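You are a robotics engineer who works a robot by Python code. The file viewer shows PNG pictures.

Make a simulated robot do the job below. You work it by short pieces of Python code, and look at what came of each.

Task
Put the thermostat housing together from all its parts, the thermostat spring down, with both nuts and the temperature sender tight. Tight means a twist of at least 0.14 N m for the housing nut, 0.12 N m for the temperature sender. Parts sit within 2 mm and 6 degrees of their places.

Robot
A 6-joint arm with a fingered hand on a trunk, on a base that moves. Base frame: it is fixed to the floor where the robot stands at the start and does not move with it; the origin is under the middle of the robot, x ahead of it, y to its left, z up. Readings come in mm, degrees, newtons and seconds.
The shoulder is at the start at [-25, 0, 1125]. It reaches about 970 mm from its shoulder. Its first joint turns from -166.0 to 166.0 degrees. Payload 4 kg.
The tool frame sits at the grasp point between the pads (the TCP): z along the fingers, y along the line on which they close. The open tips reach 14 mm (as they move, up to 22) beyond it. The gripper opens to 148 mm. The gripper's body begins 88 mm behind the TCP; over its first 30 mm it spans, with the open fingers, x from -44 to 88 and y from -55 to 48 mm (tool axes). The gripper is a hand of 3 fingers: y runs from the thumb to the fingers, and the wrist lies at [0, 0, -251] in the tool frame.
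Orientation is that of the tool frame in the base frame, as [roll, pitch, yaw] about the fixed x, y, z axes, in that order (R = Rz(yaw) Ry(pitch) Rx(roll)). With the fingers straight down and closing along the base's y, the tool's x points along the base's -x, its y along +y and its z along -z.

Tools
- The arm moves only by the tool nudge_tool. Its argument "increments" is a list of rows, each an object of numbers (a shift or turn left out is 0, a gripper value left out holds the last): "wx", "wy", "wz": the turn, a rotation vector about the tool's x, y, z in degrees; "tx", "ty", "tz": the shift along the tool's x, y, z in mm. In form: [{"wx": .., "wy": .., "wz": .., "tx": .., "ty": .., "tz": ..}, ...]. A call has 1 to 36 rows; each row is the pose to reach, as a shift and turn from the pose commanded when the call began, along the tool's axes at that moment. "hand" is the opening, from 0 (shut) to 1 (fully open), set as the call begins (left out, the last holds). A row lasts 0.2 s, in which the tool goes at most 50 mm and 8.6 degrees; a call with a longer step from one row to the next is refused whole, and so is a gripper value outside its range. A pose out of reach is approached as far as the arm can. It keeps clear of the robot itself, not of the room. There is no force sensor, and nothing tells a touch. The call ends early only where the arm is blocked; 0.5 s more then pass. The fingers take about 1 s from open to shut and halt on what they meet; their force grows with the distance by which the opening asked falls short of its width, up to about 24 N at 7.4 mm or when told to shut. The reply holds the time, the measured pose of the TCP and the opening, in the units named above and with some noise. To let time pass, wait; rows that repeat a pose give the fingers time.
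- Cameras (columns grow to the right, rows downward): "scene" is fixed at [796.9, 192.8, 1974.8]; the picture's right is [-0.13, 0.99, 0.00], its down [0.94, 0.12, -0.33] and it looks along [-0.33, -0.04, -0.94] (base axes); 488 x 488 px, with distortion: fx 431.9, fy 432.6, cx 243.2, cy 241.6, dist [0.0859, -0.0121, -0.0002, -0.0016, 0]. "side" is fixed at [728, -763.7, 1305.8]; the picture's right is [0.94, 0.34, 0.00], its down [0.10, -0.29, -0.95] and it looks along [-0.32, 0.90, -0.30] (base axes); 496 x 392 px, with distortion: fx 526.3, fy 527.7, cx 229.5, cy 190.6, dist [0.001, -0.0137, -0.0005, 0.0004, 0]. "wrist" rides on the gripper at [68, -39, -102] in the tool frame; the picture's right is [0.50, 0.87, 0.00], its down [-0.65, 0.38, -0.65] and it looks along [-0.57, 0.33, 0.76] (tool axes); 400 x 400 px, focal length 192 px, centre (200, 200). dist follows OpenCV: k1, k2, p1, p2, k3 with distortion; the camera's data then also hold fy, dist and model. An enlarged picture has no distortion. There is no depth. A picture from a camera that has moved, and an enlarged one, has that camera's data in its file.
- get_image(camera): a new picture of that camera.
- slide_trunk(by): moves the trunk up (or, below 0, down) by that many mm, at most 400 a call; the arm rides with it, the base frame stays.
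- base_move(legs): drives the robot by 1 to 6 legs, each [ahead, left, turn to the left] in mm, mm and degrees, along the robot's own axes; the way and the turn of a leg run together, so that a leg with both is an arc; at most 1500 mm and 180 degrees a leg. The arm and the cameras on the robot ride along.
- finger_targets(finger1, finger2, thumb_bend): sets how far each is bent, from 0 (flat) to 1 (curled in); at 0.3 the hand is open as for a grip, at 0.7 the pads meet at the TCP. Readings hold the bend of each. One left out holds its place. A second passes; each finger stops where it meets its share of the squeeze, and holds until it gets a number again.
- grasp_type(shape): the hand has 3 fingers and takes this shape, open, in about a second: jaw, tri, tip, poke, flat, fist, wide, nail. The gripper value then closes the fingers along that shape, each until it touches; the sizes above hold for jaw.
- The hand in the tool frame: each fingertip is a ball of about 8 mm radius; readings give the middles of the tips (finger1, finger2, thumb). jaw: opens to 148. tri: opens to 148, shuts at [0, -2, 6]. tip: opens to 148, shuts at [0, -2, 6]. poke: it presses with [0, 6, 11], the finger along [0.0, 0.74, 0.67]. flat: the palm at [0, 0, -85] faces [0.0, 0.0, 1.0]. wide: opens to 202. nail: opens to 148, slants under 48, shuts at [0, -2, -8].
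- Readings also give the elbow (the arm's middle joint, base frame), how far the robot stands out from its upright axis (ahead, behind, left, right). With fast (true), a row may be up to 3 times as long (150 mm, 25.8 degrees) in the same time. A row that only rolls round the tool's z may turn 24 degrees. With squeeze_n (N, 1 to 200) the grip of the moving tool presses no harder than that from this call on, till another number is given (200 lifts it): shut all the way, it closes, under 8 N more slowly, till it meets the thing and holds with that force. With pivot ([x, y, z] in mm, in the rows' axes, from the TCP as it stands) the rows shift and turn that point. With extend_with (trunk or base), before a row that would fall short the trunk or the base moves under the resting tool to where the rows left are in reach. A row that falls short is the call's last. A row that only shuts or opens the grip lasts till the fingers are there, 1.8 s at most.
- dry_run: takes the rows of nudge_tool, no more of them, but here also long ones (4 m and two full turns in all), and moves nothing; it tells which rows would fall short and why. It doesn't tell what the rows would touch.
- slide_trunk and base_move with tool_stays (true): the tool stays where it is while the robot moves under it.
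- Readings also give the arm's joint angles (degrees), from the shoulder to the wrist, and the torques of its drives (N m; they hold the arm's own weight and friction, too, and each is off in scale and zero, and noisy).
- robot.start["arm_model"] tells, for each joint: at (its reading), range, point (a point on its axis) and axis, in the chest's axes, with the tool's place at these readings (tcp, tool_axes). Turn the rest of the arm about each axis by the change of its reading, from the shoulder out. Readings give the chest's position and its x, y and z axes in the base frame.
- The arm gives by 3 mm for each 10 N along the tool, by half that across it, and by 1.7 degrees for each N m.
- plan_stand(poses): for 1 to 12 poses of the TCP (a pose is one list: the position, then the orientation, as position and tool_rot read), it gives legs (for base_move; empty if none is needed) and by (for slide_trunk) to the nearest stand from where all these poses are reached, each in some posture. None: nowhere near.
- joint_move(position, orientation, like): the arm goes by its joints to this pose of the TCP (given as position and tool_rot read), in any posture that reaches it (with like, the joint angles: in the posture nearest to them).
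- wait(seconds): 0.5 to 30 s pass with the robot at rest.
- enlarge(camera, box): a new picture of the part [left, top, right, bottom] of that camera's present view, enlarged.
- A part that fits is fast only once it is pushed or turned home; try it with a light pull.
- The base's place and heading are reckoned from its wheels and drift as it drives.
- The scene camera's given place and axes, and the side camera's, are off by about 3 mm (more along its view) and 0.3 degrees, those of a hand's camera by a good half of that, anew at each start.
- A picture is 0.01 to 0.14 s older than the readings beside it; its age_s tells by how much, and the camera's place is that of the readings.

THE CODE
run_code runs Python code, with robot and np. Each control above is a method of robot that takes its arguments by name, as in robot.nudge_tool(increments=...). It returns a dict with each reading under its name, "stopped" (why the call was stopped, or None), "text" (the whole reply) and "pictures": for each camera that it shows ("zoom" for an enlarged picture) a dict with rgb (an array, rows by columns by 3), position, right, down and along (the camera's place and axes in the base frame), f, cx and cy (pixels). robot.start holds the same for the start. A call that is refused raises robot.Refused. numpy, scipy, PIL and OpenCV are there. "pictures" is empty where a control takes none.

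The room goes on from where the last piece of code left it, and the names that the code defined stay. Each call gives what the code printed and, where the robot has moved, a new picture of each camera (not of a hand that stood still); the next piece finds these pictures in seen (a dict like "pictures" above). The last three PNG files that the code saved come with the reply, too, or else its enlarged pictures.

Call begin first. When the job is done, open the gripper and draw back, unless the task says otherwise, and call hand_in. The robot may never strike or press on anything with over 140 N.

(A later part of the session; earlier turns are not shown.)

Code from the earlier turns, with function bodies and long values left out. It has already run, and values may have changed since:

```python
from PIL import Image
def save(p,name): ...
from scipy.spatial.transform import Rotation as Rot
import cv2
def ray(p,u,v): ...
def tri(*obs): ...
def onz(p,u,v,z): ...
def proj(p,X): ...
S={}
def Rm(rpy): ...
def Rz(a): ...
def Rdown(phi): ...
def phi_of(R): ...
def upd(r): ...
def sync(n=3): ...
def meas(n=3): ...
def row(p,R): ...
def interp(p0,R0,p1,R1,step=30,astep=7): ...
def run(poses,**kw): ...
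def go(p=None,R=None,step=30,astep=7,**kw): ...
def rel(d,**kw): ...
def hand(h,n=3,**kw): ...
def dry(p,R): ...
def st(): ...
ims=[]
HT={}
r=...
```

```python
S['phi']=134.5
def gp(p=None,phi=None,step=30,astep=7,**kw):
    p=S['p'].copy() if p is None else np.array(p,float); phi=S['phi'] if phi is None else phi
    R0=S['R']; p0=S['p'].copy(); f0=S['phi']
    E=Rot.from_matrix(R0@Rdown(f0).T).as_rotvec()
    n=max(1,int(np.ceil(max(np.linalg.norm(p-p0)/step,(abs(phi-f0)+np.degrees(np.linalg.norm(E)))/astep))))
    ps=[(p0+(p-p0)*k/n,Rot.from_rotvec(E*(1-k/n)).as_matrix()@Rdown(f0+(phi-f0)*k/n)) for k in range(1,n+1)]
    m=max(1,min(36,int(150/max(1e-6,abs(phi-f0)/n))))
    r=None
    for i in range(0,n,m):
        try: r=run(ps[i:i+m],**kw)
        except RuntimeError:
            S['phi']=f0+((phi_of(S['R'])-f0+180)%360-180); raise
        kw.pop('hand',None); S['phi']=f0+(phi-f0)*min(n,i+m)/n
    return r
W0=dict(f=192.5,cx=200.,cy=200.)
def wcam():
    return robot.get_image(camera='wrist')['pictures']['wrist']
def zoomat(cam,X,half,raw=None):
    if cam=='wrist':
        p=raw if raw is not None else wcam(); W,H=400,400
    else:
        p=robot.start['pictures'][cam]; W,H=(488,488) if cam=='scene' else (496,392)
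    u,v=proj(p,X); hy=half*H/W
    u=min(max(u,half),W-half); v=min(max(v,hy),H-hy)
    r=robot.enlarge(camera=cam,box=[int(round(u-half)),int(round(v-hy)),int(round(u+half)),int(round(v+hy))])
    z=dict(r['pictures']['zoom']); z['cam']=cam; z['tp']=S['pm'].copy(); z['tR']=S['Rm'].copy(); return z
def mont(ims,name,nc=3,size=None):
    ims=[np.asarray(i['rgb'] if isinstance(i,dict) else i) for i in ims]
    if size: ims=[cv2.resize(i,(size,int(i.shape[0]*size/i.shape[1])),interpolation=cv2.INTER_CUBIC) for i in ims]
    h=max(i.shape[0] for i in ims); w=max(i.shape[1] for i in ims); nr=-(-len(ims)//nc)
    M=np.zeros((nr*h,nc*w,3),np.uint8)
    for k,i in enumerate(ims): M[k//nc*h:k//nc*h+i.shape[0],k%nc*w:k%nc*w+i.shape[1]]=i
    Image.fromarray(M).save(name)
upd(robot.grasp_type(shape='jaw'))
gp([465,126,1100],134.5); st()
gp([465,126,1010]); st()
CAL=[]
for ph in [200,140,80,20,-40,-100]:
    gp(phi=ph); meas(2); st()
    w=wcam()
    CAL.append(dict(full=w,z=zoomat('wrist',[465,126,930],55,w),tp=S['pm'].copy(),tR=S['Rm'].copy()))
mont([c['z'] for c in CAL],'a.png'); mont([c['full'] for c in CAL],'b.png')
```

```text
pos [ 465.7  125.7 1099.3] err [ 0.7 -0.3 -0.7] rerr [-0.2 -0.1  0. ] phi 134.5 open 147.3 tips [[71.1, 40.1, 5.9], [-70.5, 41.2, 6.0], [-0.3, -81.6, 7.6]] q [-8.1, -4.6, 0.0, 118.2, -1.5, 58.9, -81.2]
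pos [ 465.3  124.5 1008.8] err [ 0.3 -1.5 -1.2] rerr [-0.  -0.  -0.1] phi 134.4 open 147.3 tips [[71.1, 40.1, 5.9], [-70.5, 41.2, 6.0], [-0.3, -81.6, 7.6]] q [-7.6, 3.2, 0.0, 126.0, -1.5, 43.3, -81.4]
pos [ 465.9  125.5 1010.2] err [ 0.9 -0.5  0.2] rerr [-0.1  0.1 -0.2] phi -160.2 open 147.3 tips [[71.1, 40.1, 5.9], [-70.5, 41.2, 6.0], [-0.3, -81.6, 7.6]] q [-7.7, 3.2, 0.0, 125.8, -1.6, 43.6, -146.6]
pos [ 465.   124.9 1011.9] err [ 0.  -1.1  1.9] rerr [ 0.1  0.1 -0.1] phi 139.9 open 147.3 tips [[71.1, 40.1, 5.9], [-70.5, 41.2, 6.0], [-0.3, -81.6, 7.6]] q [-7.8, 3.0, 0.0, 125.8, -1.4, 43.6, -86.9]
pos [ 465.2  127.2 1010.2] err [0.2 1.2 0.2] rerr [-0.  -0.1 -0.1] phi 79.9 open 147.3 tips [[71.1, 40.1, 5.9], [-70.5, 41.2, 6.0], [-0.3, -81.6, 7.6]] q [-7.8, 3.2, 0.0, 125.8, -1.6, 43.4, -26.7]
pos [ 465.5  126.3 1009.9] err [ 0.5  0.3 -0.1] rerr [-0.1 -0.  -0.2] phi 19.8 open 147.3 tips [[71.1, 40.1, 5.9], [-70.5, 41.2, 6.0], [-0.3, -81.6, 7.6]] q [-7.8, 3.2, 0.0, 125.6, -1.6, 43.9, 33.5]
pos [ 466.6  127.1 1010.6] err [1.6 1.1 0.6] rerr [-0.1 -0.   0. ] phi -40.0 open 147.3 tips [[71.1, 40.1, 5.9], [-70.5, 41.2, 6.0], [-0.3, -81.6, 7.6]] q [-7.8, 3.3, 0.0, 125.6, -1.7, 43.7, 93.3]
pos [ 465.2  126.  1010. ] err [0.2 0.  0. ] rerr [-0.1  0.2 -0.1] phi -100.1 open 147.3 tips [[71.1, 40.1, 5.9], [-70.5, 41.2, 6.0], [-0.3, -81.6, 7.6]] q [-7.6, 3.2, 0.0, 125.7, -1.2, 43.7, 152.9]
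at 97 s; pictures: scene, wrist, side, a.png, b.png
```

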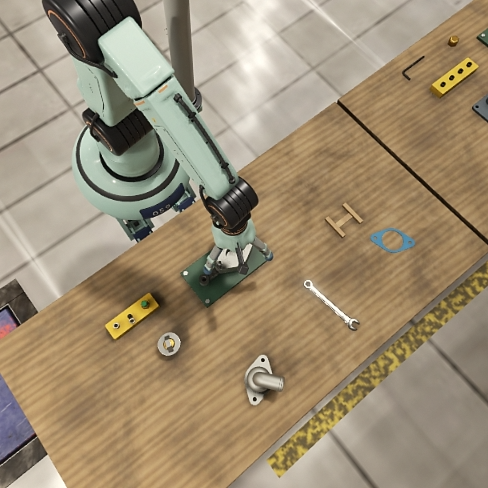

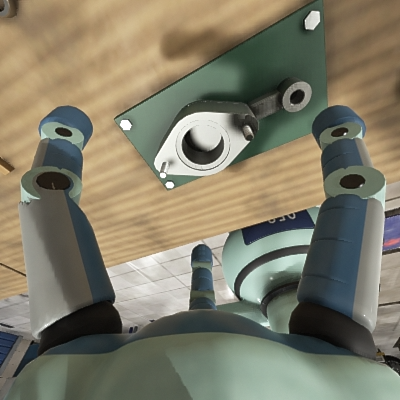

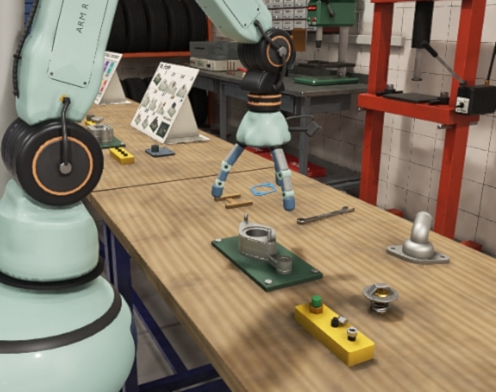

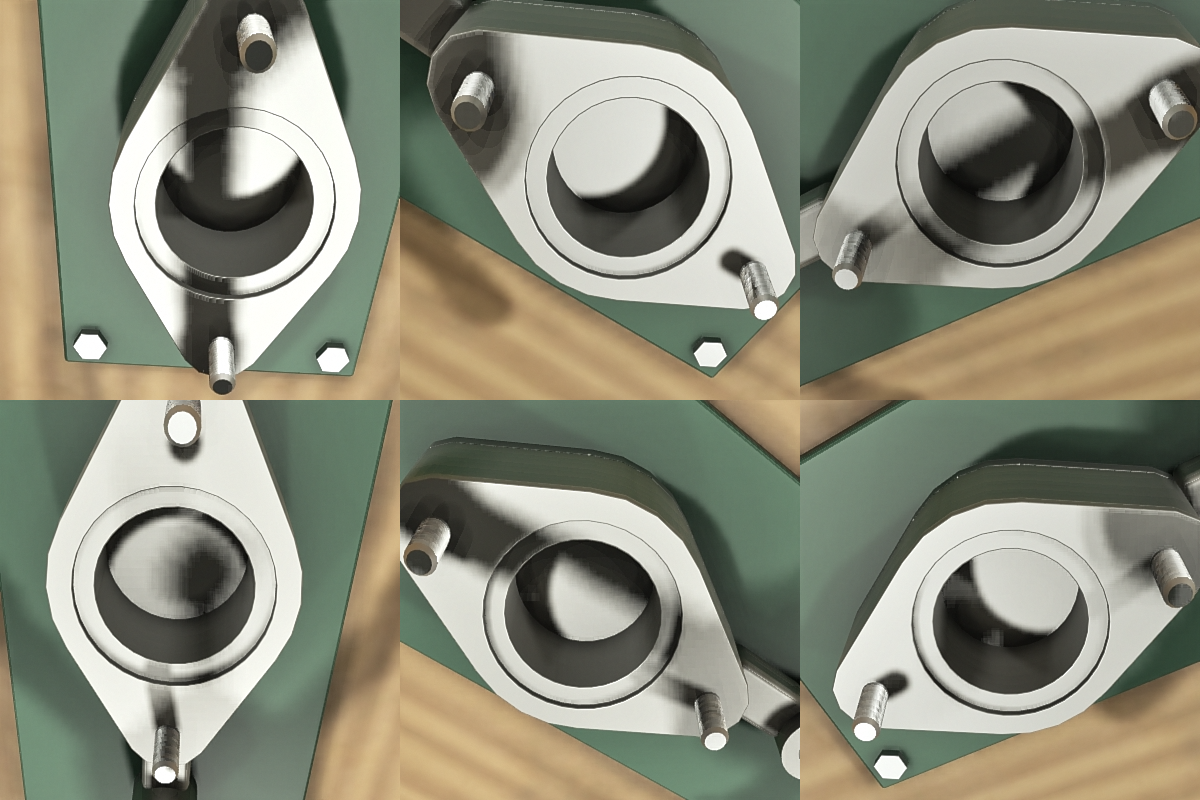

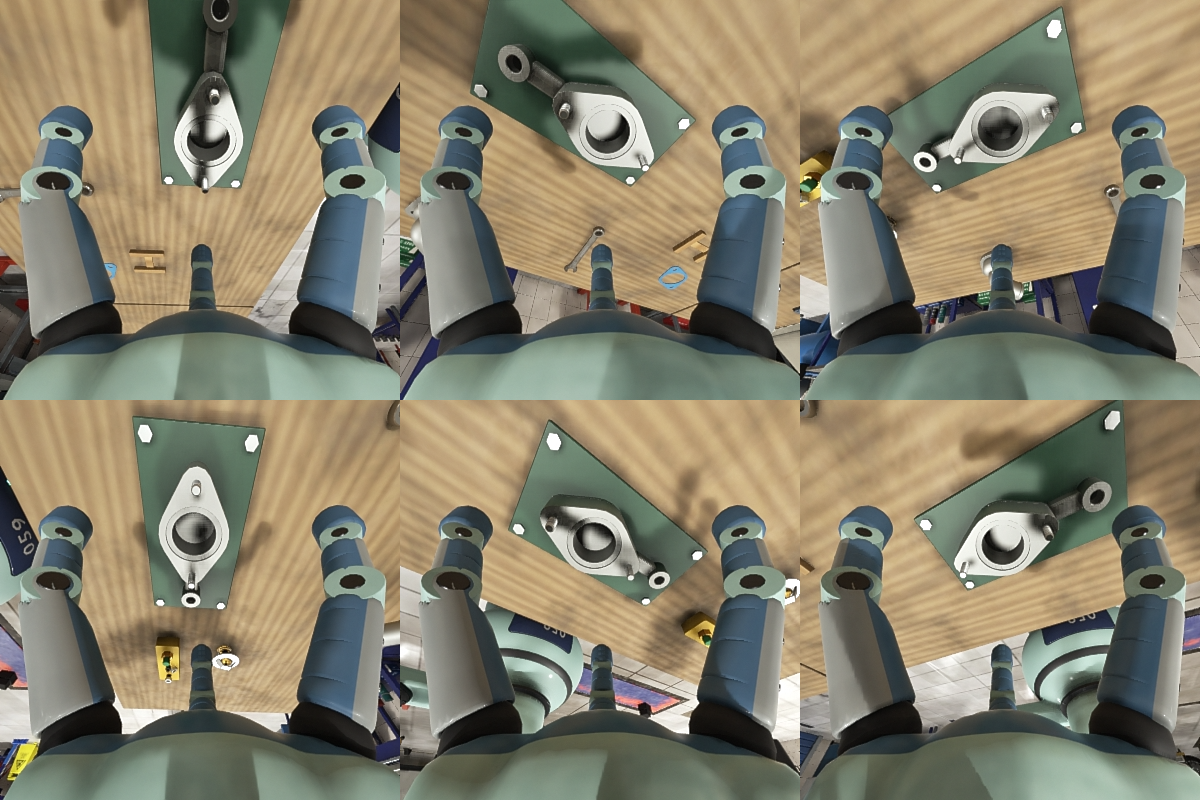

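```python
from scipy.optimize import least_squares
np.set_printoptions(precision=2,suppress=True,linewidth=160)
# nominal wrist camera in the tool frame, from all views
cs=[];Cs=[]
for c in CAL:
    z=c['z']; cs.append(z['tR'].T@(z['position']-z['tp'])); Cs.append(z['tR'].T@np.stack([z['right'],z['down'],z['along']],1))
print(np.array(cs)); print(np.round(np.array(Cs)[:2],4).tolist())
c0=np.mean(cs,0); C0=Rot.from_matrix(Cs).mean().as_matrix()
phs=[200,140,80,20,-40,-100]
obs={'A':[(222,387),(365,310),(380,122),(182,27),(20,161),(65,331)],'B':[(259,53),(67,116),(47,278),(165,374),(315,341),(380,192)]}
def mk(z,tp,tR,x):
    C=tR@Rot.from_rotvec(np.radians(x[3:6])).as_matrix()@C0
    q=dict(z); q['position']=tp+tR@(c0+x[:3]); q['right'],q['down'],q['along']=C.T; return q
for mode in ['cmd','meas']:
    def res(x):
        o=[]
        for i,c in enumerate(CAL):
            z=c['z']; tp,tR=(np.array([465,126,1010.]),Rdown(phs[i])) if mode=='cmd' else (z['tp'],z['tR'])
            q=mk(z,tp,tR,x)
            for k,n in enumerate('AB'): o+=list(proj(q,x[6+3*k:9+3*k])-obs[n][i])
        return np.r_[o,x[:3]/1.5,x[3:6]/0.2]
    s=least_squares(res,np.r_[np.zeros(6),433,157,948,498,95,948]); print(mode,s.x,np.linalg.norm(s.x[6:9]-s.x[9:12])); print(s.fun[:24].reshape(6,4))
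```

```text
[[  67.71  -38.32 -101.05]
 [  65.91  -38.46 -100.77]
 [  67.37  -40.47 -101.62]
 [  66.94  -39.71 -102.82]
 [  66.21  -38.95 -100.78]
 [  68.09  -38.73 -101.01]]
[[[0.4997, -0.6561, -0.5655], [0.8662, 0.3781, 0.3269], [-0.0007, -0.6532, 0.7573]], [[0.5006, -0.6551, -0.5661], [0.8657, 0.3786, 0.3274], [-0.0002, -0.6538, 0.7566]]]
cmd [ -0.34  -0.58  -0.    -0.     0.01   0.02 426.63 152.41 953.24 489.25  91.98 952.94] 87.02311041317401
[[ 1.35 -1.96  1.17 -0.91]
 [ 1.72  0.91  0.83  0.07]
 [-0.66  1.59 -0.64  0.77]
 [-1.91  0.3  -1.46  1.11]
 [ 0.91 -2.    2.99 -2.66]
 [-1.65  0.93 -2.28  1.61]]
meas [  0.4   -1.25   0.02   0.08  -0.04   0.   426.58 153.13 951.17 490.19  91.49 950.5 ] 88.57808520431058
[[ 1.56  0.05  0.93  0.76]
 [ 0.42  1.55  2.4   1.98]
 [-2.3   0.39 -3.3  -0.92]
 [-0.03 -0.7   0.21  0.95]
 [-0.59  0.1   0.85 -1.37]
 [-0.96 -1.27  0.74 -1.79]]
at 97 s; pictures: none, as the robot has not moved
```

```python
for i in range(3):
    r=robot.get_image(camera='wrist'); print(r.get('position'),r['pictures']['wrist']['position'])
for i in range(3):
    r=robot.wait(seconds=0.5); print(r['position'],r['tool_rot'],r['chest position'])
for i in range(3):
    r=hand(1.0,n=1); print(r['position'],r['tool_rot'],r['chest position'])
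for i,c in enumerate(CAL): c['cp']=np.array([465,126,1010.]); c['cR']=Rdown(phs[i]); 
for p,ph in [([465+45,126+45,1010],-40),([465-45,126-45,1010],-40),([465,126,980],20),([465,126,1090],20),([465+45,126+45,1010],140),([465-45,126-45,1010],140)]:
    gp(p,ph); meas(1); st(); w=wcam()
    CAL.append(dict(full=w,z=zoomat('wrist',[458,122,935],66 if p[2]<1050 else 45,w),tp=S['pm'].copy(),tR=S['Rm'].copy(),cp=S['p'].copy(),cR=S['R'].copy()))
mont([c['z'] for c in CAL[6:]],'a.png')
```

```text
None [ 539.4  152.3 1110.7]
None [ 539.4  152.3 1110.7]
None [ 539.4  152.3 1110.7]
[465.1, 126.0, 1010.0] [179.9, 0.2, -10.1] [213.9, -185.9, 1128.7]
[465.2, 126.0, 1010.0] [179.9, 0.2, -10.1] [213.9, -185.9, 1128.7]
[465.1, 126.0, 1010.0] [179.9, 0.2, -10.1] [213.9, -185.9, 1128.7]
[465.1, 126.0, 1010.0] [179.9, 0.2, -10.1] [213.9, -185.9, 1128.7]
[465.1, 126.0, 1010.0] [179.9, 0.2, -10.1] [213.9, -185.9, 1128.7]
[465.1, 126.0, 1010.0] [179.9, 0.2, -10.1] [213.9, -185.9, 1128.7]
pos [ 511.3  171.7 1011. ] err [1.3 0.7 1. ] rerr [-0.08  0.06  0.  ] phi -40.0 open 147.3 tips [[71.1, 40.1, 5.9], [-70.5, 41.2, 6.0], [-0.3, -81.6, 7.6]] q [-6.6, 11.1, 0.0, 113.9, -1.2, 47.5, 91.8]
pos [ 421.4   81.3 1011.3] err [1.4 0.3 1.3] rerr [-0.08  0.06 -0.2 ] phi -40.2 open 147.3 tips [[71.1, 40.1, 5.9], [-70.5, 41.2, 6.0], [-0.3, -81.6, 7.6]] q [-9.2, -5.1, 0.0, 136.5, -1.8, 41.2, 94.9]
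pos [464.9 126.8 980.4] err [-0.1  0.8  0.4] rerr [-0.2   0.25 -0.1 ] phi 19.9 open 147.3 tips [[71.1, 40.1, 5.9], [-70.5, 41.2, 6.0], [-0.3, -81.6, 7.6]] q [-7.8, 6.7, 0.0, 127.3, -1.6, 38.7, 33.5]
pos [ 465.2  127.7 1091.3] err [0.2 1.7 1.3] rerr [-0.07  0.19 -0.2 ] phi 19.8 open 147.3 tips [[71.1, 40.1, 5.9], [-70.5, 41.2, 6.0], [-0.3, -81.6, 7.6]] q [-8.2, -4.0, 0.0, 119.0, -1.2, 57.6, 33.3]
pos [ 511.3  172.1 1010.9] err [1.3 1.1 0.9] rerr [ 0.08 -0.06 -0.2 ] phi 139.8 open 147.3 tips [[71.1, 40.1, 5.9], [-70.5, 41.2, 6.0], [-0.3, -81.6, 7.6]] q [-6.6, 11.1, 0.0, 114.0, -1.1, 47.3, -88.2]
pos [ 420.9   81.7 1010.8] err [0.9 0.7 0.8] rerr [ 0.08 -0.06 -0.2 ] phi 139.8 open 147.3 tips [[71.1, 40.1, 5.9], [-70.5, 41.2, 6.0], [-0.3, -81.6, 7.6]] q [-9.2, -4.9, 0.0, 136.5, -1.8, 40.9, -85.0]
at 115 s; pictures: scene, wrist, side, a.png
```

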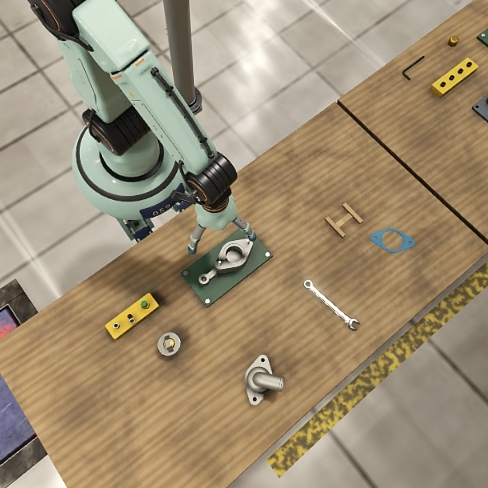

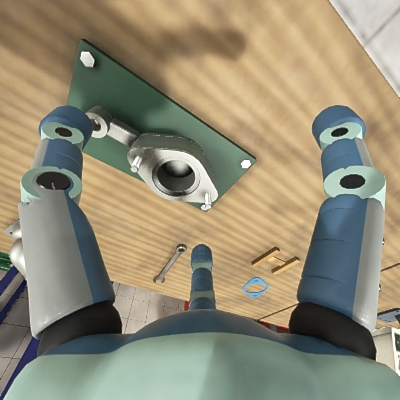

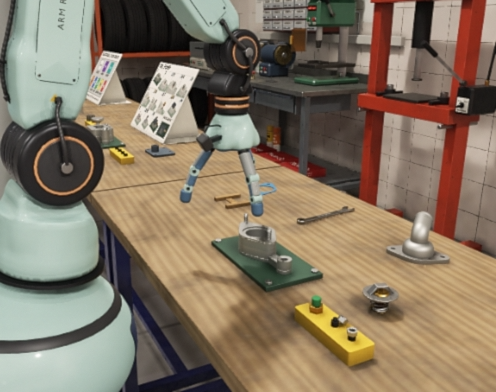

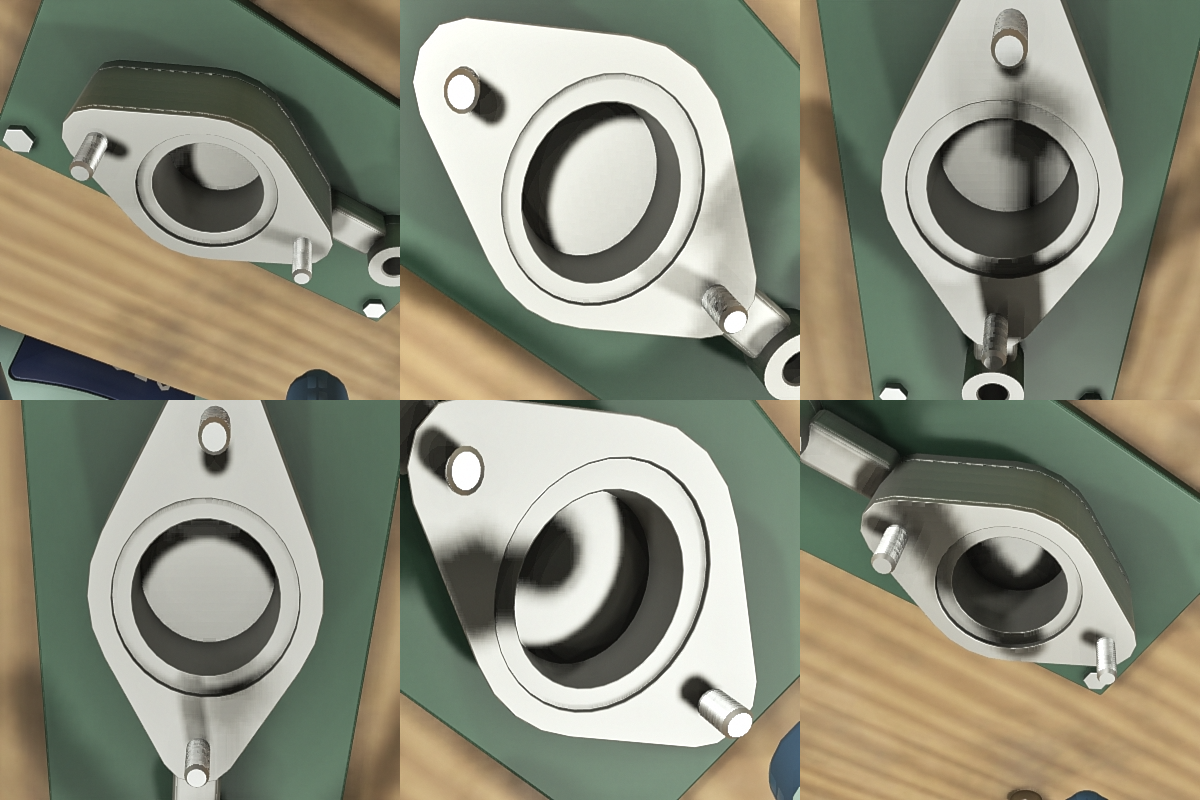

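```python
obs['A']+= [(80,173),(61,90),(210,50),(214,37),(339,325),(306,279)]
obs['B']+= [(302,276),(336,321),(194,362),(196,377),(65,70),(83,165)]
c0=np.array([68,-39,-102.])
def pose_of(c,mode):
    z=c['z']
    if mode=='cmd': return c['cp'],c['cR']
    if mode=='meas': return z['tp'],z['tR']
    if mode=='pic':
        R=np.stack([z['right'],z['down'],z['along']],1)@C0.T; R=Rot.from_matrix(R).as_matrix(); return z['position']-R@c0,R
for mode in ['cmd','meas','pic']:
    def res(x):
        o=[]
        for i,c in enumerate(CAL):
            q=mk(c['z'],*pose_of(c,mode),x)
            for k,n in enumerate('AB'):
                X=x[6+3*k:9+3*k]; d=(X-q['position'])@q['along']
                o+=list((proj(q,X)-obs[n][i])*d/q['f']/0.3)
        return np.r_[o,x[:3]/2,x[3:6]/0.25]
    s=least_squares(res,np.r_[np.zeros(6),433,157,948,498,95,948]); print(mode,s.x,np.linalg.norm(s.x[6:9]-s.x[9:12]),'rms mm',np.sqrt(np.mean(s.fun[:48]**2))*.3); print(s.fun[:48].reshape(12,4).T*.3)
print(np.array([pose_of(c,'pic')[0]-c['cp'] for c in CAL]).T)
```

```text
cmd [  0.87  -1.42  -0.     0.11   0.1    0.35 425.69 153.34 948.7  489.8   90.57 947.96] 89.73192089529782 rms mm 0.5129526246264092
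[[ 0.57  0.47 -0.22 -0.28  0.55 -0.15  0.09  0.55 -0.34 -0.07 -0.67 -0.44]
 [-0.5   0.35  0.59  0.43 -0.21  0.37  0.15  0.65 -1.28 -1.07 -0.02  0.69]
 [ 0.5   0.37 -0.11 -0.41  0.92 -0.36 -0.02  0.23 -0.24  0.08 -0.52 -0.51]
 [-0.26 -0.16  0.07  0.35 -0.63  0.46  0.75  0.24 -1.17 -0.61  0.28  0.52]]
meas [  1.16  -2.31  -0.19   0.01  -0.06   0.11 426.08 153.88 949.07 490.72  90.85 948.31] 90.2824037715696 rms mm 0.4110663171607224
[[ 0.16 -0.17 -0.56  0.19 -0.01 -0.4  -0.18 -0.06  0.36 -0.07  0.37  0.26]
 [ 0.21  0.84  0.67  0.28  0.17 -0.25 -0.57  0.58 -0.5  -0.08 -0.89 -0.28]
 [-0.01  0.42 -0.81  0.16  0.28  0.05 -0.32 -0.35  0.45  0.21  0.1  -0.11]
 [ 0.44  0.87  0.16  0.52 -0.28 -0.29  0.04 -0.01 -0.61  0.14 -0.8  -0.38]]
pic [  1.28  -0.89  -0.32   0.14  -0.09   0.48 426.44 152.83 950.36 489.84  90.37 949.85] 89.00679724009498 rms mm 0.5204629862573182
[[-0.01  0.34 -0.4   0.57 -0.1   0.31 -0.1  -0.11  0.29  0.2  -0.29 -0.56]
 [ 0.12 -1.14  0.65  0.24  0.17  0.67  0.32  0.16 -0.99 -0.44  0.39  0.02]
 [-0.28  0.18 -0.33  0.75  0.32  0.35 -0.17 -0.47  0.3   0.47 -0.37 -0.88]
 [ 0.34 -1.51  0.12 -0.2  -0.16  0.91  1.06 -0.22 -0.47 -0.75  0.57  0.12]]
[[ 0.11  0.75  0.52 -0.04  0.67  0.13  0.13  0.97  0.19 -0.02  0.56  0.67]
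 [-0.64  0.91 -0.25 -1.23 -0.38 -0.01 -1.08 -0.62 -1.21 -0.04 -0.85  0.97]
 [-0.81  0.69 -0.18  0.73 -0.58 -0.99 -0.69  0.54 -0.91  1.2  -0.79 -0.2 ]]
at 115 s; pictures: none, as the robot has not moved
```

```python
def avgpose(ps,w):
    return sum(p[0]*k for p,k in zip(ps,w))/sum(w), Rot.from_matrix([p[1] for p in ps]).mean(weights=w).as_matrix()
def pose_avg(c): return avgpose([pose_of(c,m) for m in ('cmd','meas','pic')],[1,1.3,1])
def res(x):
    o=[]
    for i,c in enumerate(CAL):
        q=mk(c['z'],*pose_avg(c),x)
        for k,n in enumerate('AB'):
            X=x[6+3*k:9+3*k]; d=(X-q['position'])@q['along']
            o+=list((proj(q,X)-obs[n][i])*d/q['f']/0.3)
    return np.r_[o,x[:3]/2,x[3:6]/0.25,(np.linalg.norm(x[6:9]-x[9:12])-90)/0.3]
s=least_squares(res,np.r_[np.zeros(6),433,157,948,498,95,948]); print(s.x,np.linalg.norm(s.x[6:9]-s.x[9:12]),'rms mm',np.sqrt(np.mean(s.fun[:48]**2))*.3)
XW=s.x[:6].copy(); A=s.x[6:9].copy(); B=s.x[9:12].copy()
for c in CAL:
    c['q']=mk(c['z'],*pose_avg(c),XW); c['qf']=mk(c['full'],*pose_avg(c),XW)
def ortho(q,cen,half=40,n=400,ang=0,grid=10):
    # top view on plane z=cen[2]; picture right = direction ang (deg), up = ang+90
    e1=Rz(ang)[:,0]; e2=Rz(ang)[:,1]; t=(np.arange(n)-(n-1)/2)*2*half/n
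    P=np.array(cen,float)+t[None,:,None]*e1-t[:,None,None]*e2
    uv=proj(q,P).astype(np.float32)
    im=cv2.remap(np.ascontiguousarray(q['rgb']),uv[...,0],uv[...,1],cv2.INTER_CUBIC)
    if grid:
        for g in np.arange(-int(half/grid),int(half/grid)+1):
            for h in np.arange(-int(half/grid),int(half/grid)+1):
                x=int(round((n-1)/2+g*grid*n/2/half)); y=int(round((n-1)/2+h*grid*n/2/half))
                cv2.drawMarker(im,(x,y),(255,0,0) if g or h else (0,255,255),cv2.MARKER_CROSS,3 if g or h else 11,1)
    return im
def circ(im,q,cen,r,col=(0,255,0),R=np.eye(3),n=48):
    a=np.linspace(0,2*np.pi,n,endpoint=False); P=np.array(cen)+r*(np.outer(np.cos(a),R[:,0])+np.outer(np.sin(a),R[:,1]))
    for u,v in proj(q,P): cv2.circle(im,(int(round(u*16)),int(round(v*16))),10,col,-1,cv2.LINE_AA,4)
def edgepts(q,cen,r,w=1.5,sign=0,n=90,ch=None,thr=8):
    g=q['rgb'].astype(np.float32); g=g.mean(2) if ch is None else g@np.array(ch,np.float32)
    a=np.linspace(0,2*np.pi,n,endpoint=False); rr=np.linspace(r-w,r+w,61)
    P=np.array(cen)+rr[None,:,None]*np.stack([np.cos(a),np.sin(a),0*a],1)[:,None,:]
    uv=proj(q,P).astype(np.float32); I=cv2.remap(cv2.GaussianBlur(g,(0,0),0.7),uv[...,0],uv[...,1],cv2.INTER_CUBIC)
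    D=(I[:,4:]-I[:,:-4]); D=np.abs(D) if sign==0 else D*sign
    k=D.argmax(1); H,W=g.shape; out=[]
    for i in range(n):
        u,v=uv[i,k[i]+2]
        if D[i,k[i]]>thr and 0<k[i]<D.shape[1]-1 and (uv[i,:,0].min()>1 and uv[i,:,0].max()<W-2 and uv[i,:,1].min()>1 and uv[i,:,1].max()<H-2): out.append((u,v))
    return np.array(out).reshape(-1,2)
def backz(q,uv,z):
    d=np.outer((uv[:,0]-q['cx'])/q['f'],q['right'])+np.outer((uv[:,1]-q['cy'])/q['f'],q['down'])+q['along']
    return q['position']+d*((z-q['position'][2])/d[:,2])[:,None]
def fitcirc(qs,cen,r,w=2,sign=0,fixz=False,fixr=False,it=3,**kw):
    x=np.r_[cen,r].astype(float)
    for j in range(it):
        E=[edgepts(q,x[:3],x[3],w if j==0 else min(w,1.2),sign,**kw) for q in qs]
        def f(y):
            o=[np.linalg.norm(backz(q,e,y[2])[:,:2]-y[:2],axis=1)-y[3] for q,e in zip(qs,E) if len(e)]
            return np.r_[np.concatenate(o),(y[2]-cen[2])*(100 if fixz else 0),(y[3]-r)*(100 if fixr else 0)]
        s=least_squares(f,x,loss='cauchy',f_scale=0.3); x=s.x
    return x,float(np.median(np.abs(s.fun))),sum(len(e) for e in E)
Cc=(A+B)/2; angAB=np.degrees(np.arctan2(*(A-B)[1::-1])); print(Cc,angAB)
qs=[c['q'] for c in CAL]
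print(fitcirc(qs,[Cc[0],Cc[1],924],21,w=3,sign=1))
mont([ortho(qs[i],[Cc[0],Cc[1],926],60,500,angAB) for i in (1,3,5,9)],'a.png',2)
```

```text
[  1.14  -1.65   0.21   0.07  -0.02   0.3  426.04 153.43 948.89 490.2   90.59 948.2 ] 89.81000768947933 rms mm 0.3124718370775155
[458.12 122.01 948.54] 135.59674471230656
(array([457.93, 121.98, 924.15,  22.12]), 0.16446780481398626, 1010)
at 115 s; pictures: a.png
```

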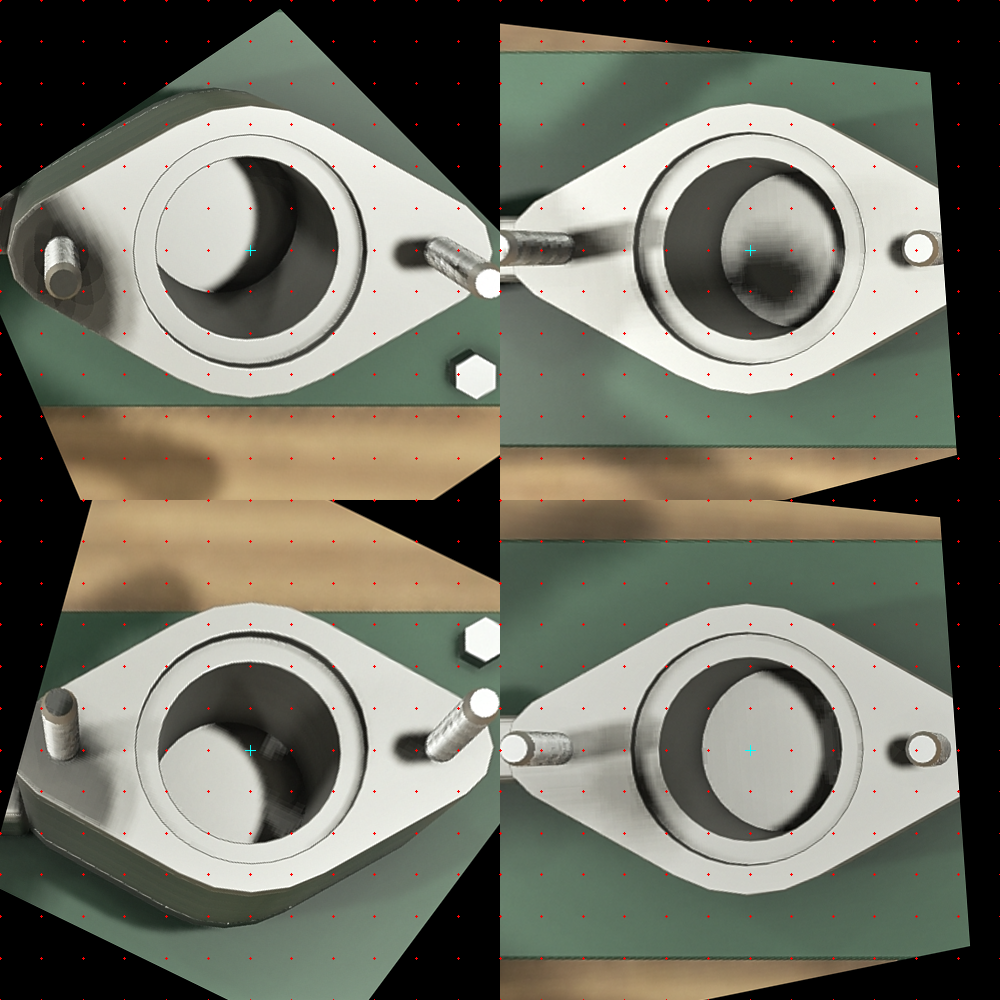

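```python
def curcam(z):
    c=dict(z=z,cp=S['p'],cR=S['R']); tp,tR=pose_avg(c); q=mk(z,tp,tR,XW); q['ap']=tp; q['aR']=tR; return q
def nomcam():
    return mk(W0,S['p'],S['R'],XW)
def look(X,mm=40):
    w=nomcam(); d=(np.array(X)-w['position'])@w['along']; half=min(200,max(20,mm*192.5/d))
    return curcam(zoomat('wrist',X,half,w))
gp([465,126,1040],140)
gp([696,-3,1040],140); gp([696,-3,985])
TH=[]
for ph in [140,50,-40,-130]:
    gp(phi=ph); TH.append(look([696,-3,910],38))
mont(TH,'a.png',2,500)
gp([645,-110,985],-130)
TR=[]
for ph in [-130,-40,50,140]:
    gp(phi=ph); TR.append([look([612,-79,912],20),look([650,-105,908],20),look([671,-135,910],20)])
mont([t[k] for k in range(3) for t in TR],'b.png',4,330)
```

```text
at 138 s; pictures: scene, wrist, side, a.png, b.png
```

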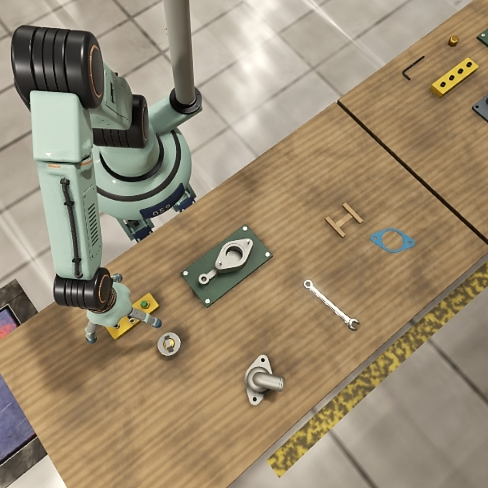

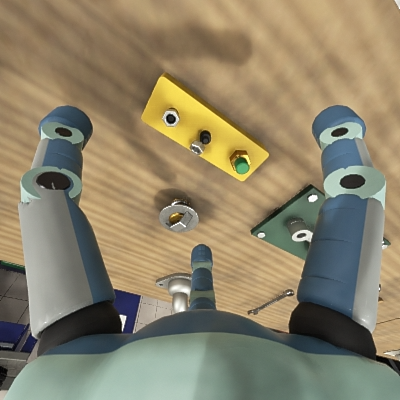

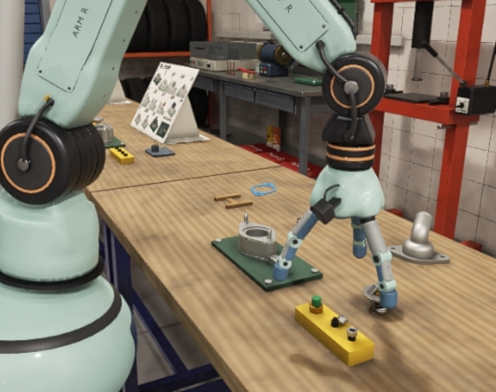

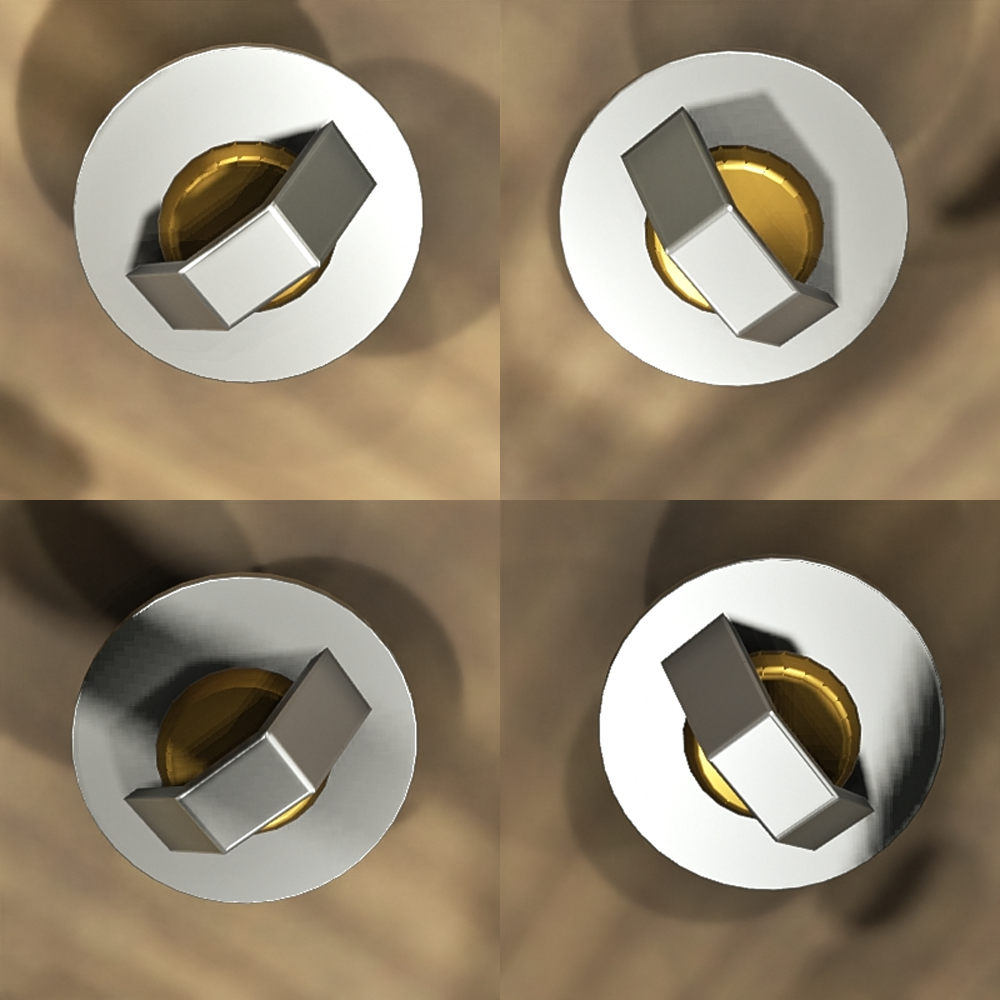

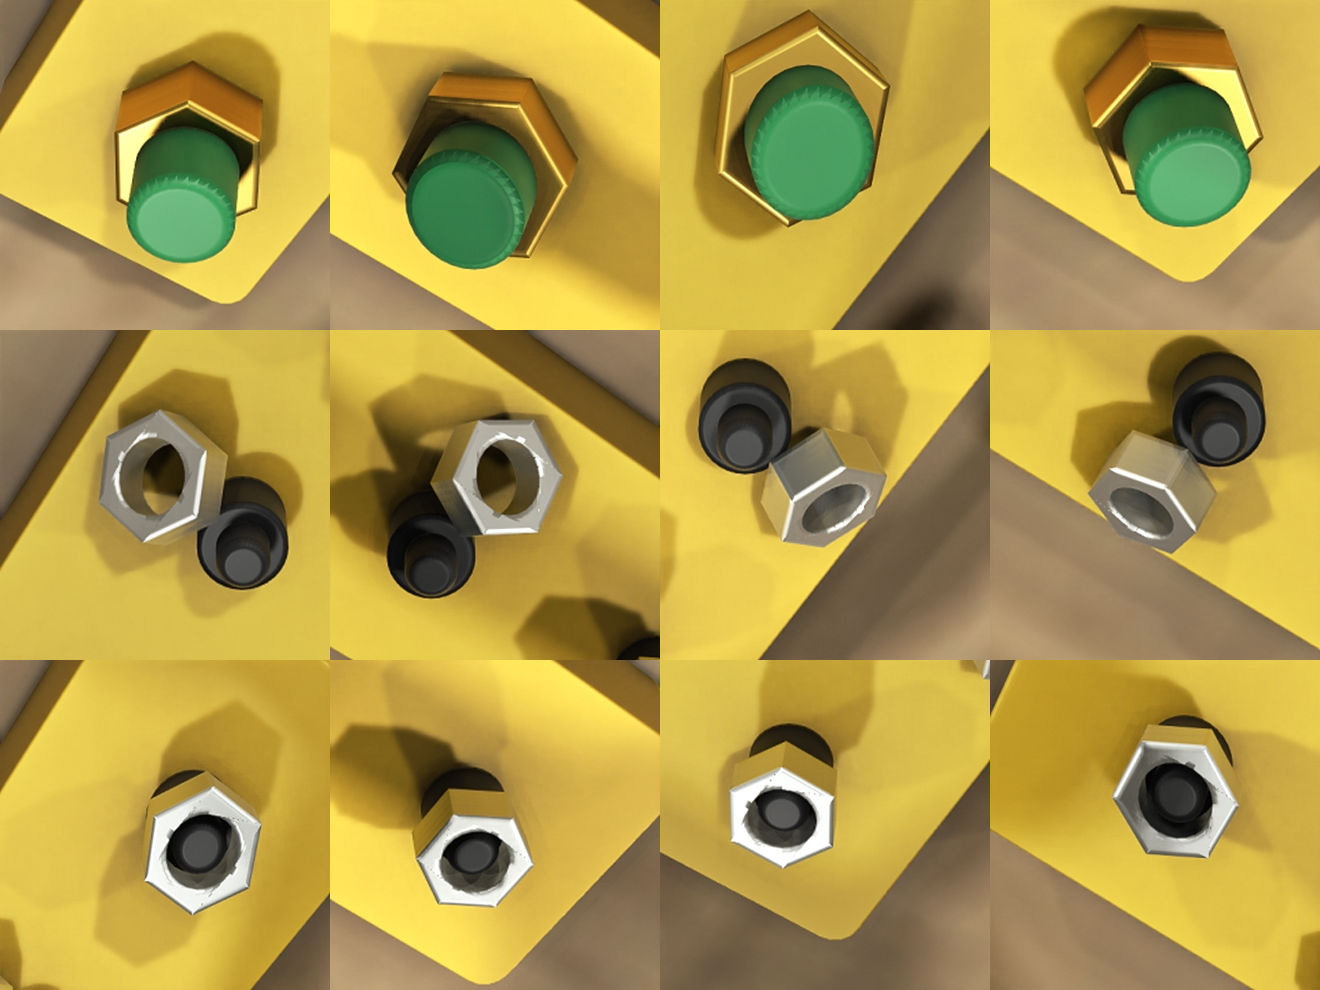

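```python
thf=fitcirc(TH,[696,-3,908],27,w=3,sign=-1,ch=[0,0,1]); print(thf)
print(tri((TH[0],250*.8,267*.8),(TH[1],237*.8,272*.8),(TH[2],248*.8,292*.8),(TH[3],272*.8,276*.8)))
gp([645,-110,1060],140)
gp([745,218,1060],140); gp([748,220,1020]); st()
HO=[]
for ph in [140,50,-40,-120]:
    gp(phi=ph); HO.append(look([749,221,900],62))
st()
mont(HO,'a.png',2,500)
gp([700,220,1060],100)
print(dry([352,533,960],Rdown(100)))
```

```text
(array([695.41,  -5.5 , 906.72,  26.78]), 0.19072252630889608, 326)
(array([695.26,  -5.48, 920.15]), [0.85, 0.67, 0.99, 0.87])
pos [ 749.6  220.  1018.7] err [ 1.6  0.  -1.3] rerr [ 0.06  0.08 -0.4 ] phi 139.6 open 147.3 tips [[71.1, 40.1, 5.9], [-70.5, 41.2, 6.0], [-0.3, -81.6, 7.6]] q [7.8, 40.5, 0.0, 61.1, 1.2, 70.9, -103.5]
pos [ 749.1  219.2 1021. ] err [ 1.1 -0.8  1. ] rerr [ 0.14  0.04 -0.2 ] phi -120.2 open 147.3 tips [[71.1, 40.1, 5.9], [-70.5, 41.2, 6.0], [-0.3, -81.6, 7.6]] q [7.9, 40.4, 0.0, 60.9, 1.2, 71.1, 156.5]
every row is in reach
fingertips at the last pose, as now bent (base frame): [[276.0, 562.0, 954.0], [416.0, 586.0, 954.0], [367.0, 453.0, 954.0]]
at 159 s; pictures: scene, wrist, side, a.png
```

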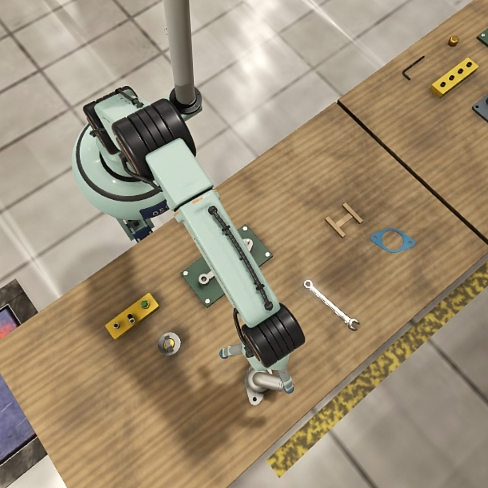

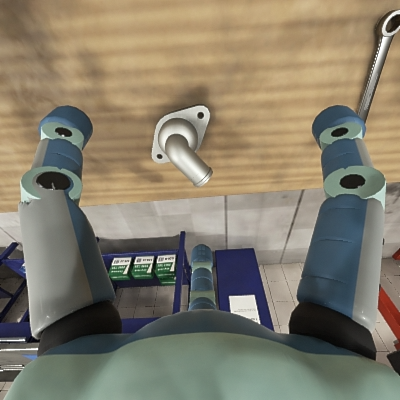

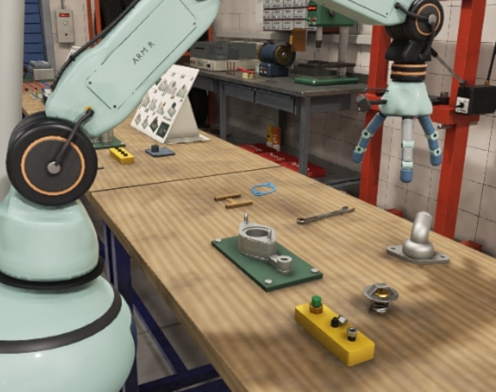

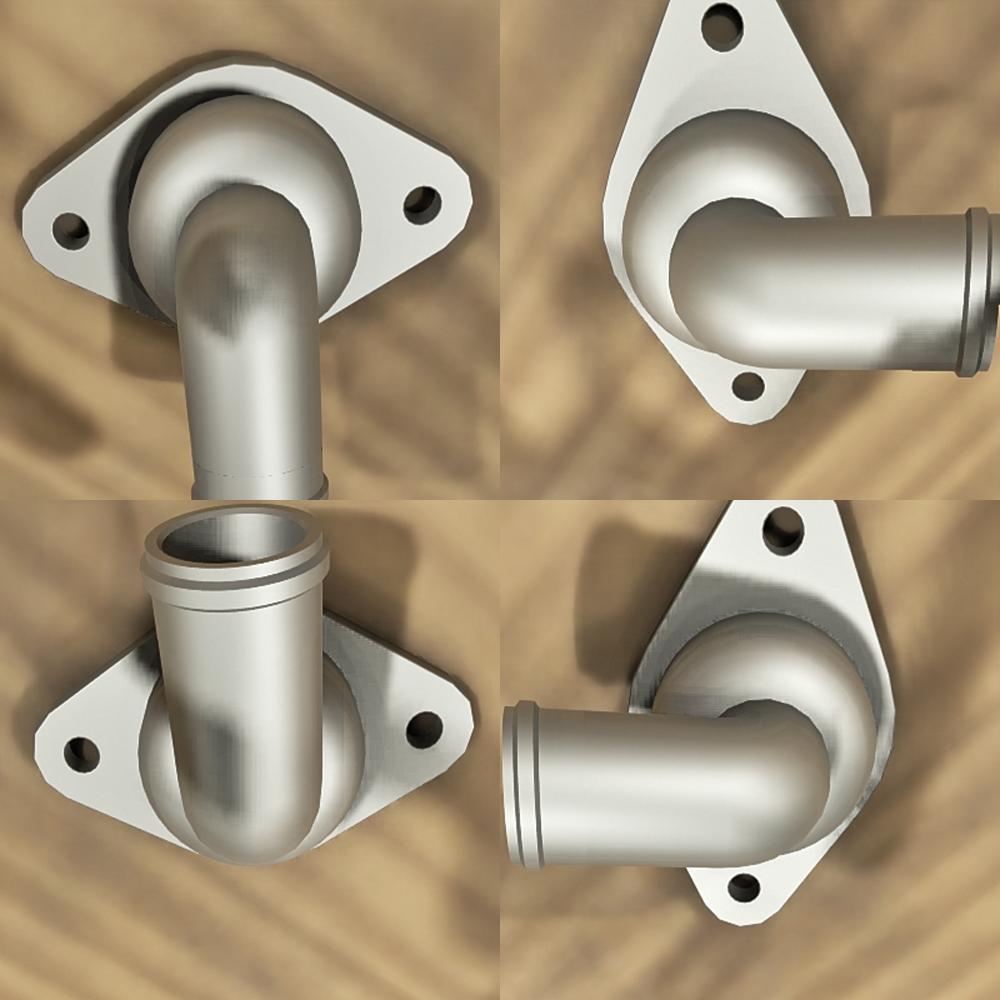

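```python
H1,e=tri((HO[0],422*.8,204*.8),(HO[1],222*.8,27*.8),(HO[2],81*.8,254*.8),(HO[3],244*.8,388*.8)); print(H1,e)
H2,e=tri((HO[0],70*.8,231*.8),(HO[1],248*.8,386*.8),(HO[2],424*.8,230*.8),(HO[3],283*.8,27*.8)); print(H2,e)
h1=fitcirc(HO,H1,4.7,w=1.5,sign=1); h2=fitcirc(HO,H2,4.7,w=1.5,sign=1); print(h1,h2,np.linalg.norm(h1[0][:3]-h2[0][:3]))
gp([480,400,1040],100); gp([352,533,960]); st()
GA=[]
for ph in [190,100,10,-80]:
    gp(phi=ph); GA.append(look([352,533,880],66))
st()
mont(GA,'a.png',2,500)
```

```text
[704.38 222.44 885.39] [0.47, 0.19, 0.19, 0.33]
[794.56 212.38 884.87] [0.47, 0.42, 0.37, 0.37]
(array([704.48, 222.5 , 885.75,   4.7 ]), 0.15898729070170559, 344) (array([794.13, 212.43, 885.48,   4.75]), 0.2029724774981112, 351) 90.21008470061227
pos [354.1 534.3 960.2] err [2.1 1.3 0.2] rerr [-0.18 -0.13 -0.2 ] phi 99.8 open 147.3 tips [[71.1, 40.1, 5.9], [-70.5, 41.2, 6.0], [-0.3, -81.6, 7.6]] q [-36.8, 63.0, 0.0, 29.2, -4.7, 81.9, -18.2]
pos [353.5 534.6 961.1] err [1.5 1.6 1.1] rerr [-0.25  0.26  0.  ] phi -80.0 open 147.3 tips [[71.1, 40.1, 5.9], [-70.5, 41.2, 6.0], [-0.3, -81.6, 7.6]] q [-36.7, 63.2, 0.0, 28.6, -4.4, 82.4, 161.5]
at 175 s; pictures: scene, wrist, side, a.png
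```

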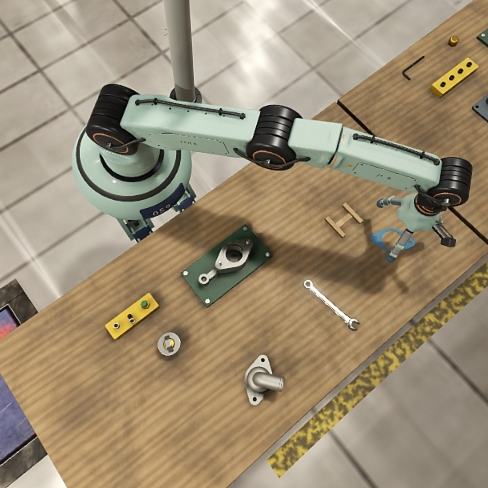

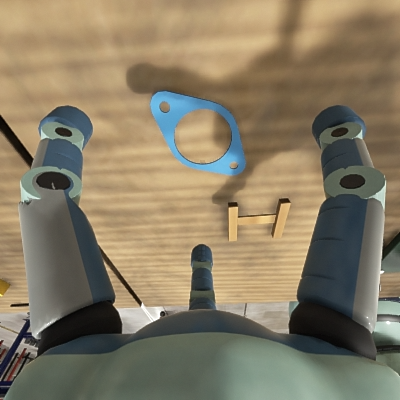

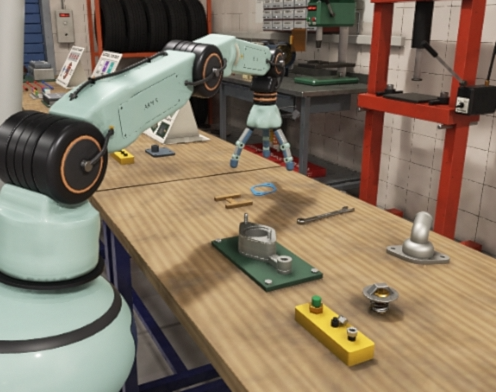

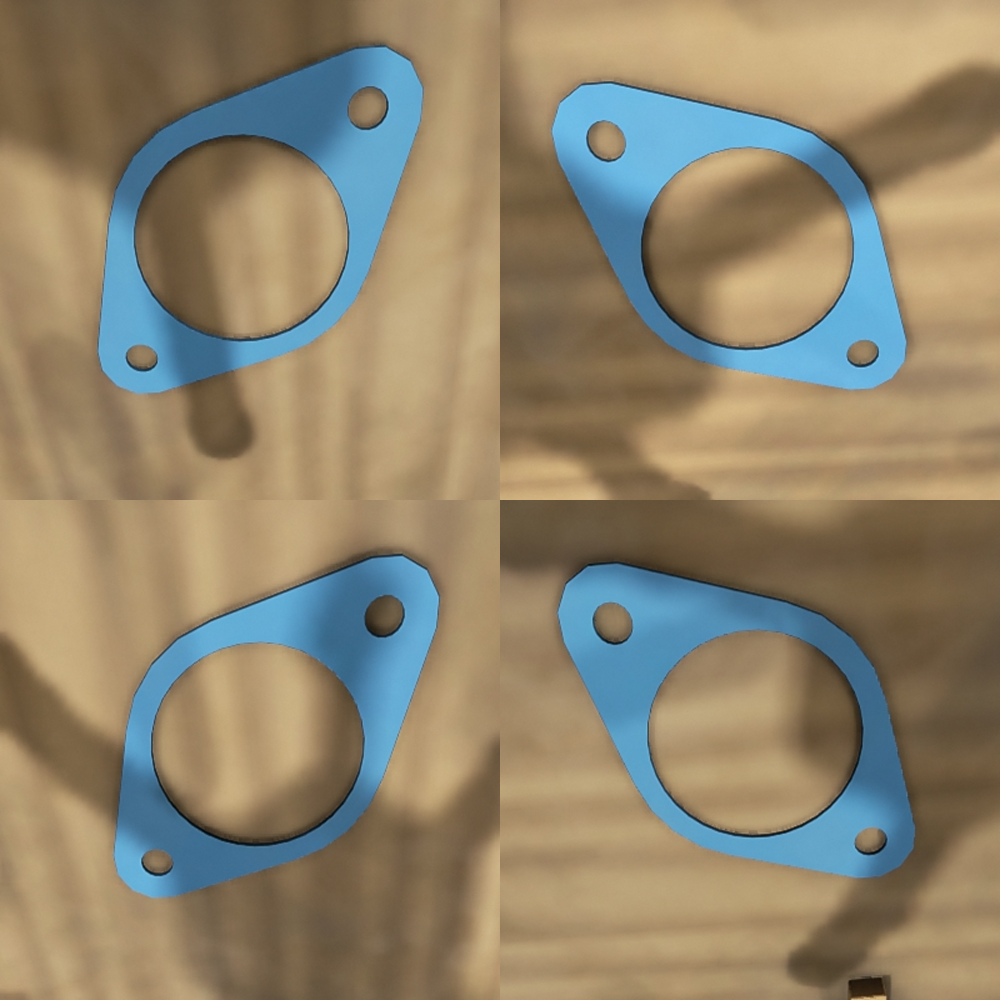

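```python
G1,e=tri((GA[0],368*.8,107*.8),(GA[1],106*.8,141*.8),(GA[2],157*.8,362*.8),(GA[3],371*.8,340*.8)); print(G1,e)
G2,e=tri((GA[0],142*.8,357*.8),(GA[1],363*.8,353*.8),(GA[2],384*.8,116*.8),(GA[3],113*.8,123*.8)); print(G2,e)
g1=fitcirc(GA,G1,4.7,w=1.5,sign=1,ch=[0,0,1]); g2=fitcirc(GA,G2,4.7,w=1.5,sign=1,ch=[0,0,1]); g0=fitcirc(GA,(G1+G2)/2,28,w=3,sign=1,ch=[0,0,1]); print(g1,g2,g0)
angG=np.degrees(np.arctan2(*(g2[0]-g1[0])[1::-1])); print(angG)
mont([ortho(GA[i],g0[0][:3],62,620,angG) for i in (0,1)],'a.png',2)
gp([380,480,1020],-20); gp([560,200,1040],60); gp([695.4,-5.5,1000],135.6); st()
```

```text
[353.55 488.92 879.64] [0.12, 0.15, 0.05, 0.22]
[355.6  578.66 879.63] [0.12, 0.33, 0.27, 0.16]
(array([353.45, 488.98, 879.99,   4.64]), 0.11024111393741887, 360) (array([355.64, 578.69, 879.99,   4.66]), 0.1240078686278201, 360) (array([354.51, 533.81, 879.83,  28.19]), 0.11089382625006117, 360)
88.59861276653295
pos [ 695.1   -6.7 1001.4] err [-0.3 -1.2  1.4] rerr [-0.07  0.21 -0.1 ] phi 135.5 open 147.3 tips [[71.1, 40.1, 5.9], [-70.5, 41.2, 6.0], [-0.3, -81.6, 7.6]] q [26.3, 19.1, 0.0, 104.0, 4.4, 50.4, -120.1]
at 183 s; pictures: scene, wrist, side, a.png
```

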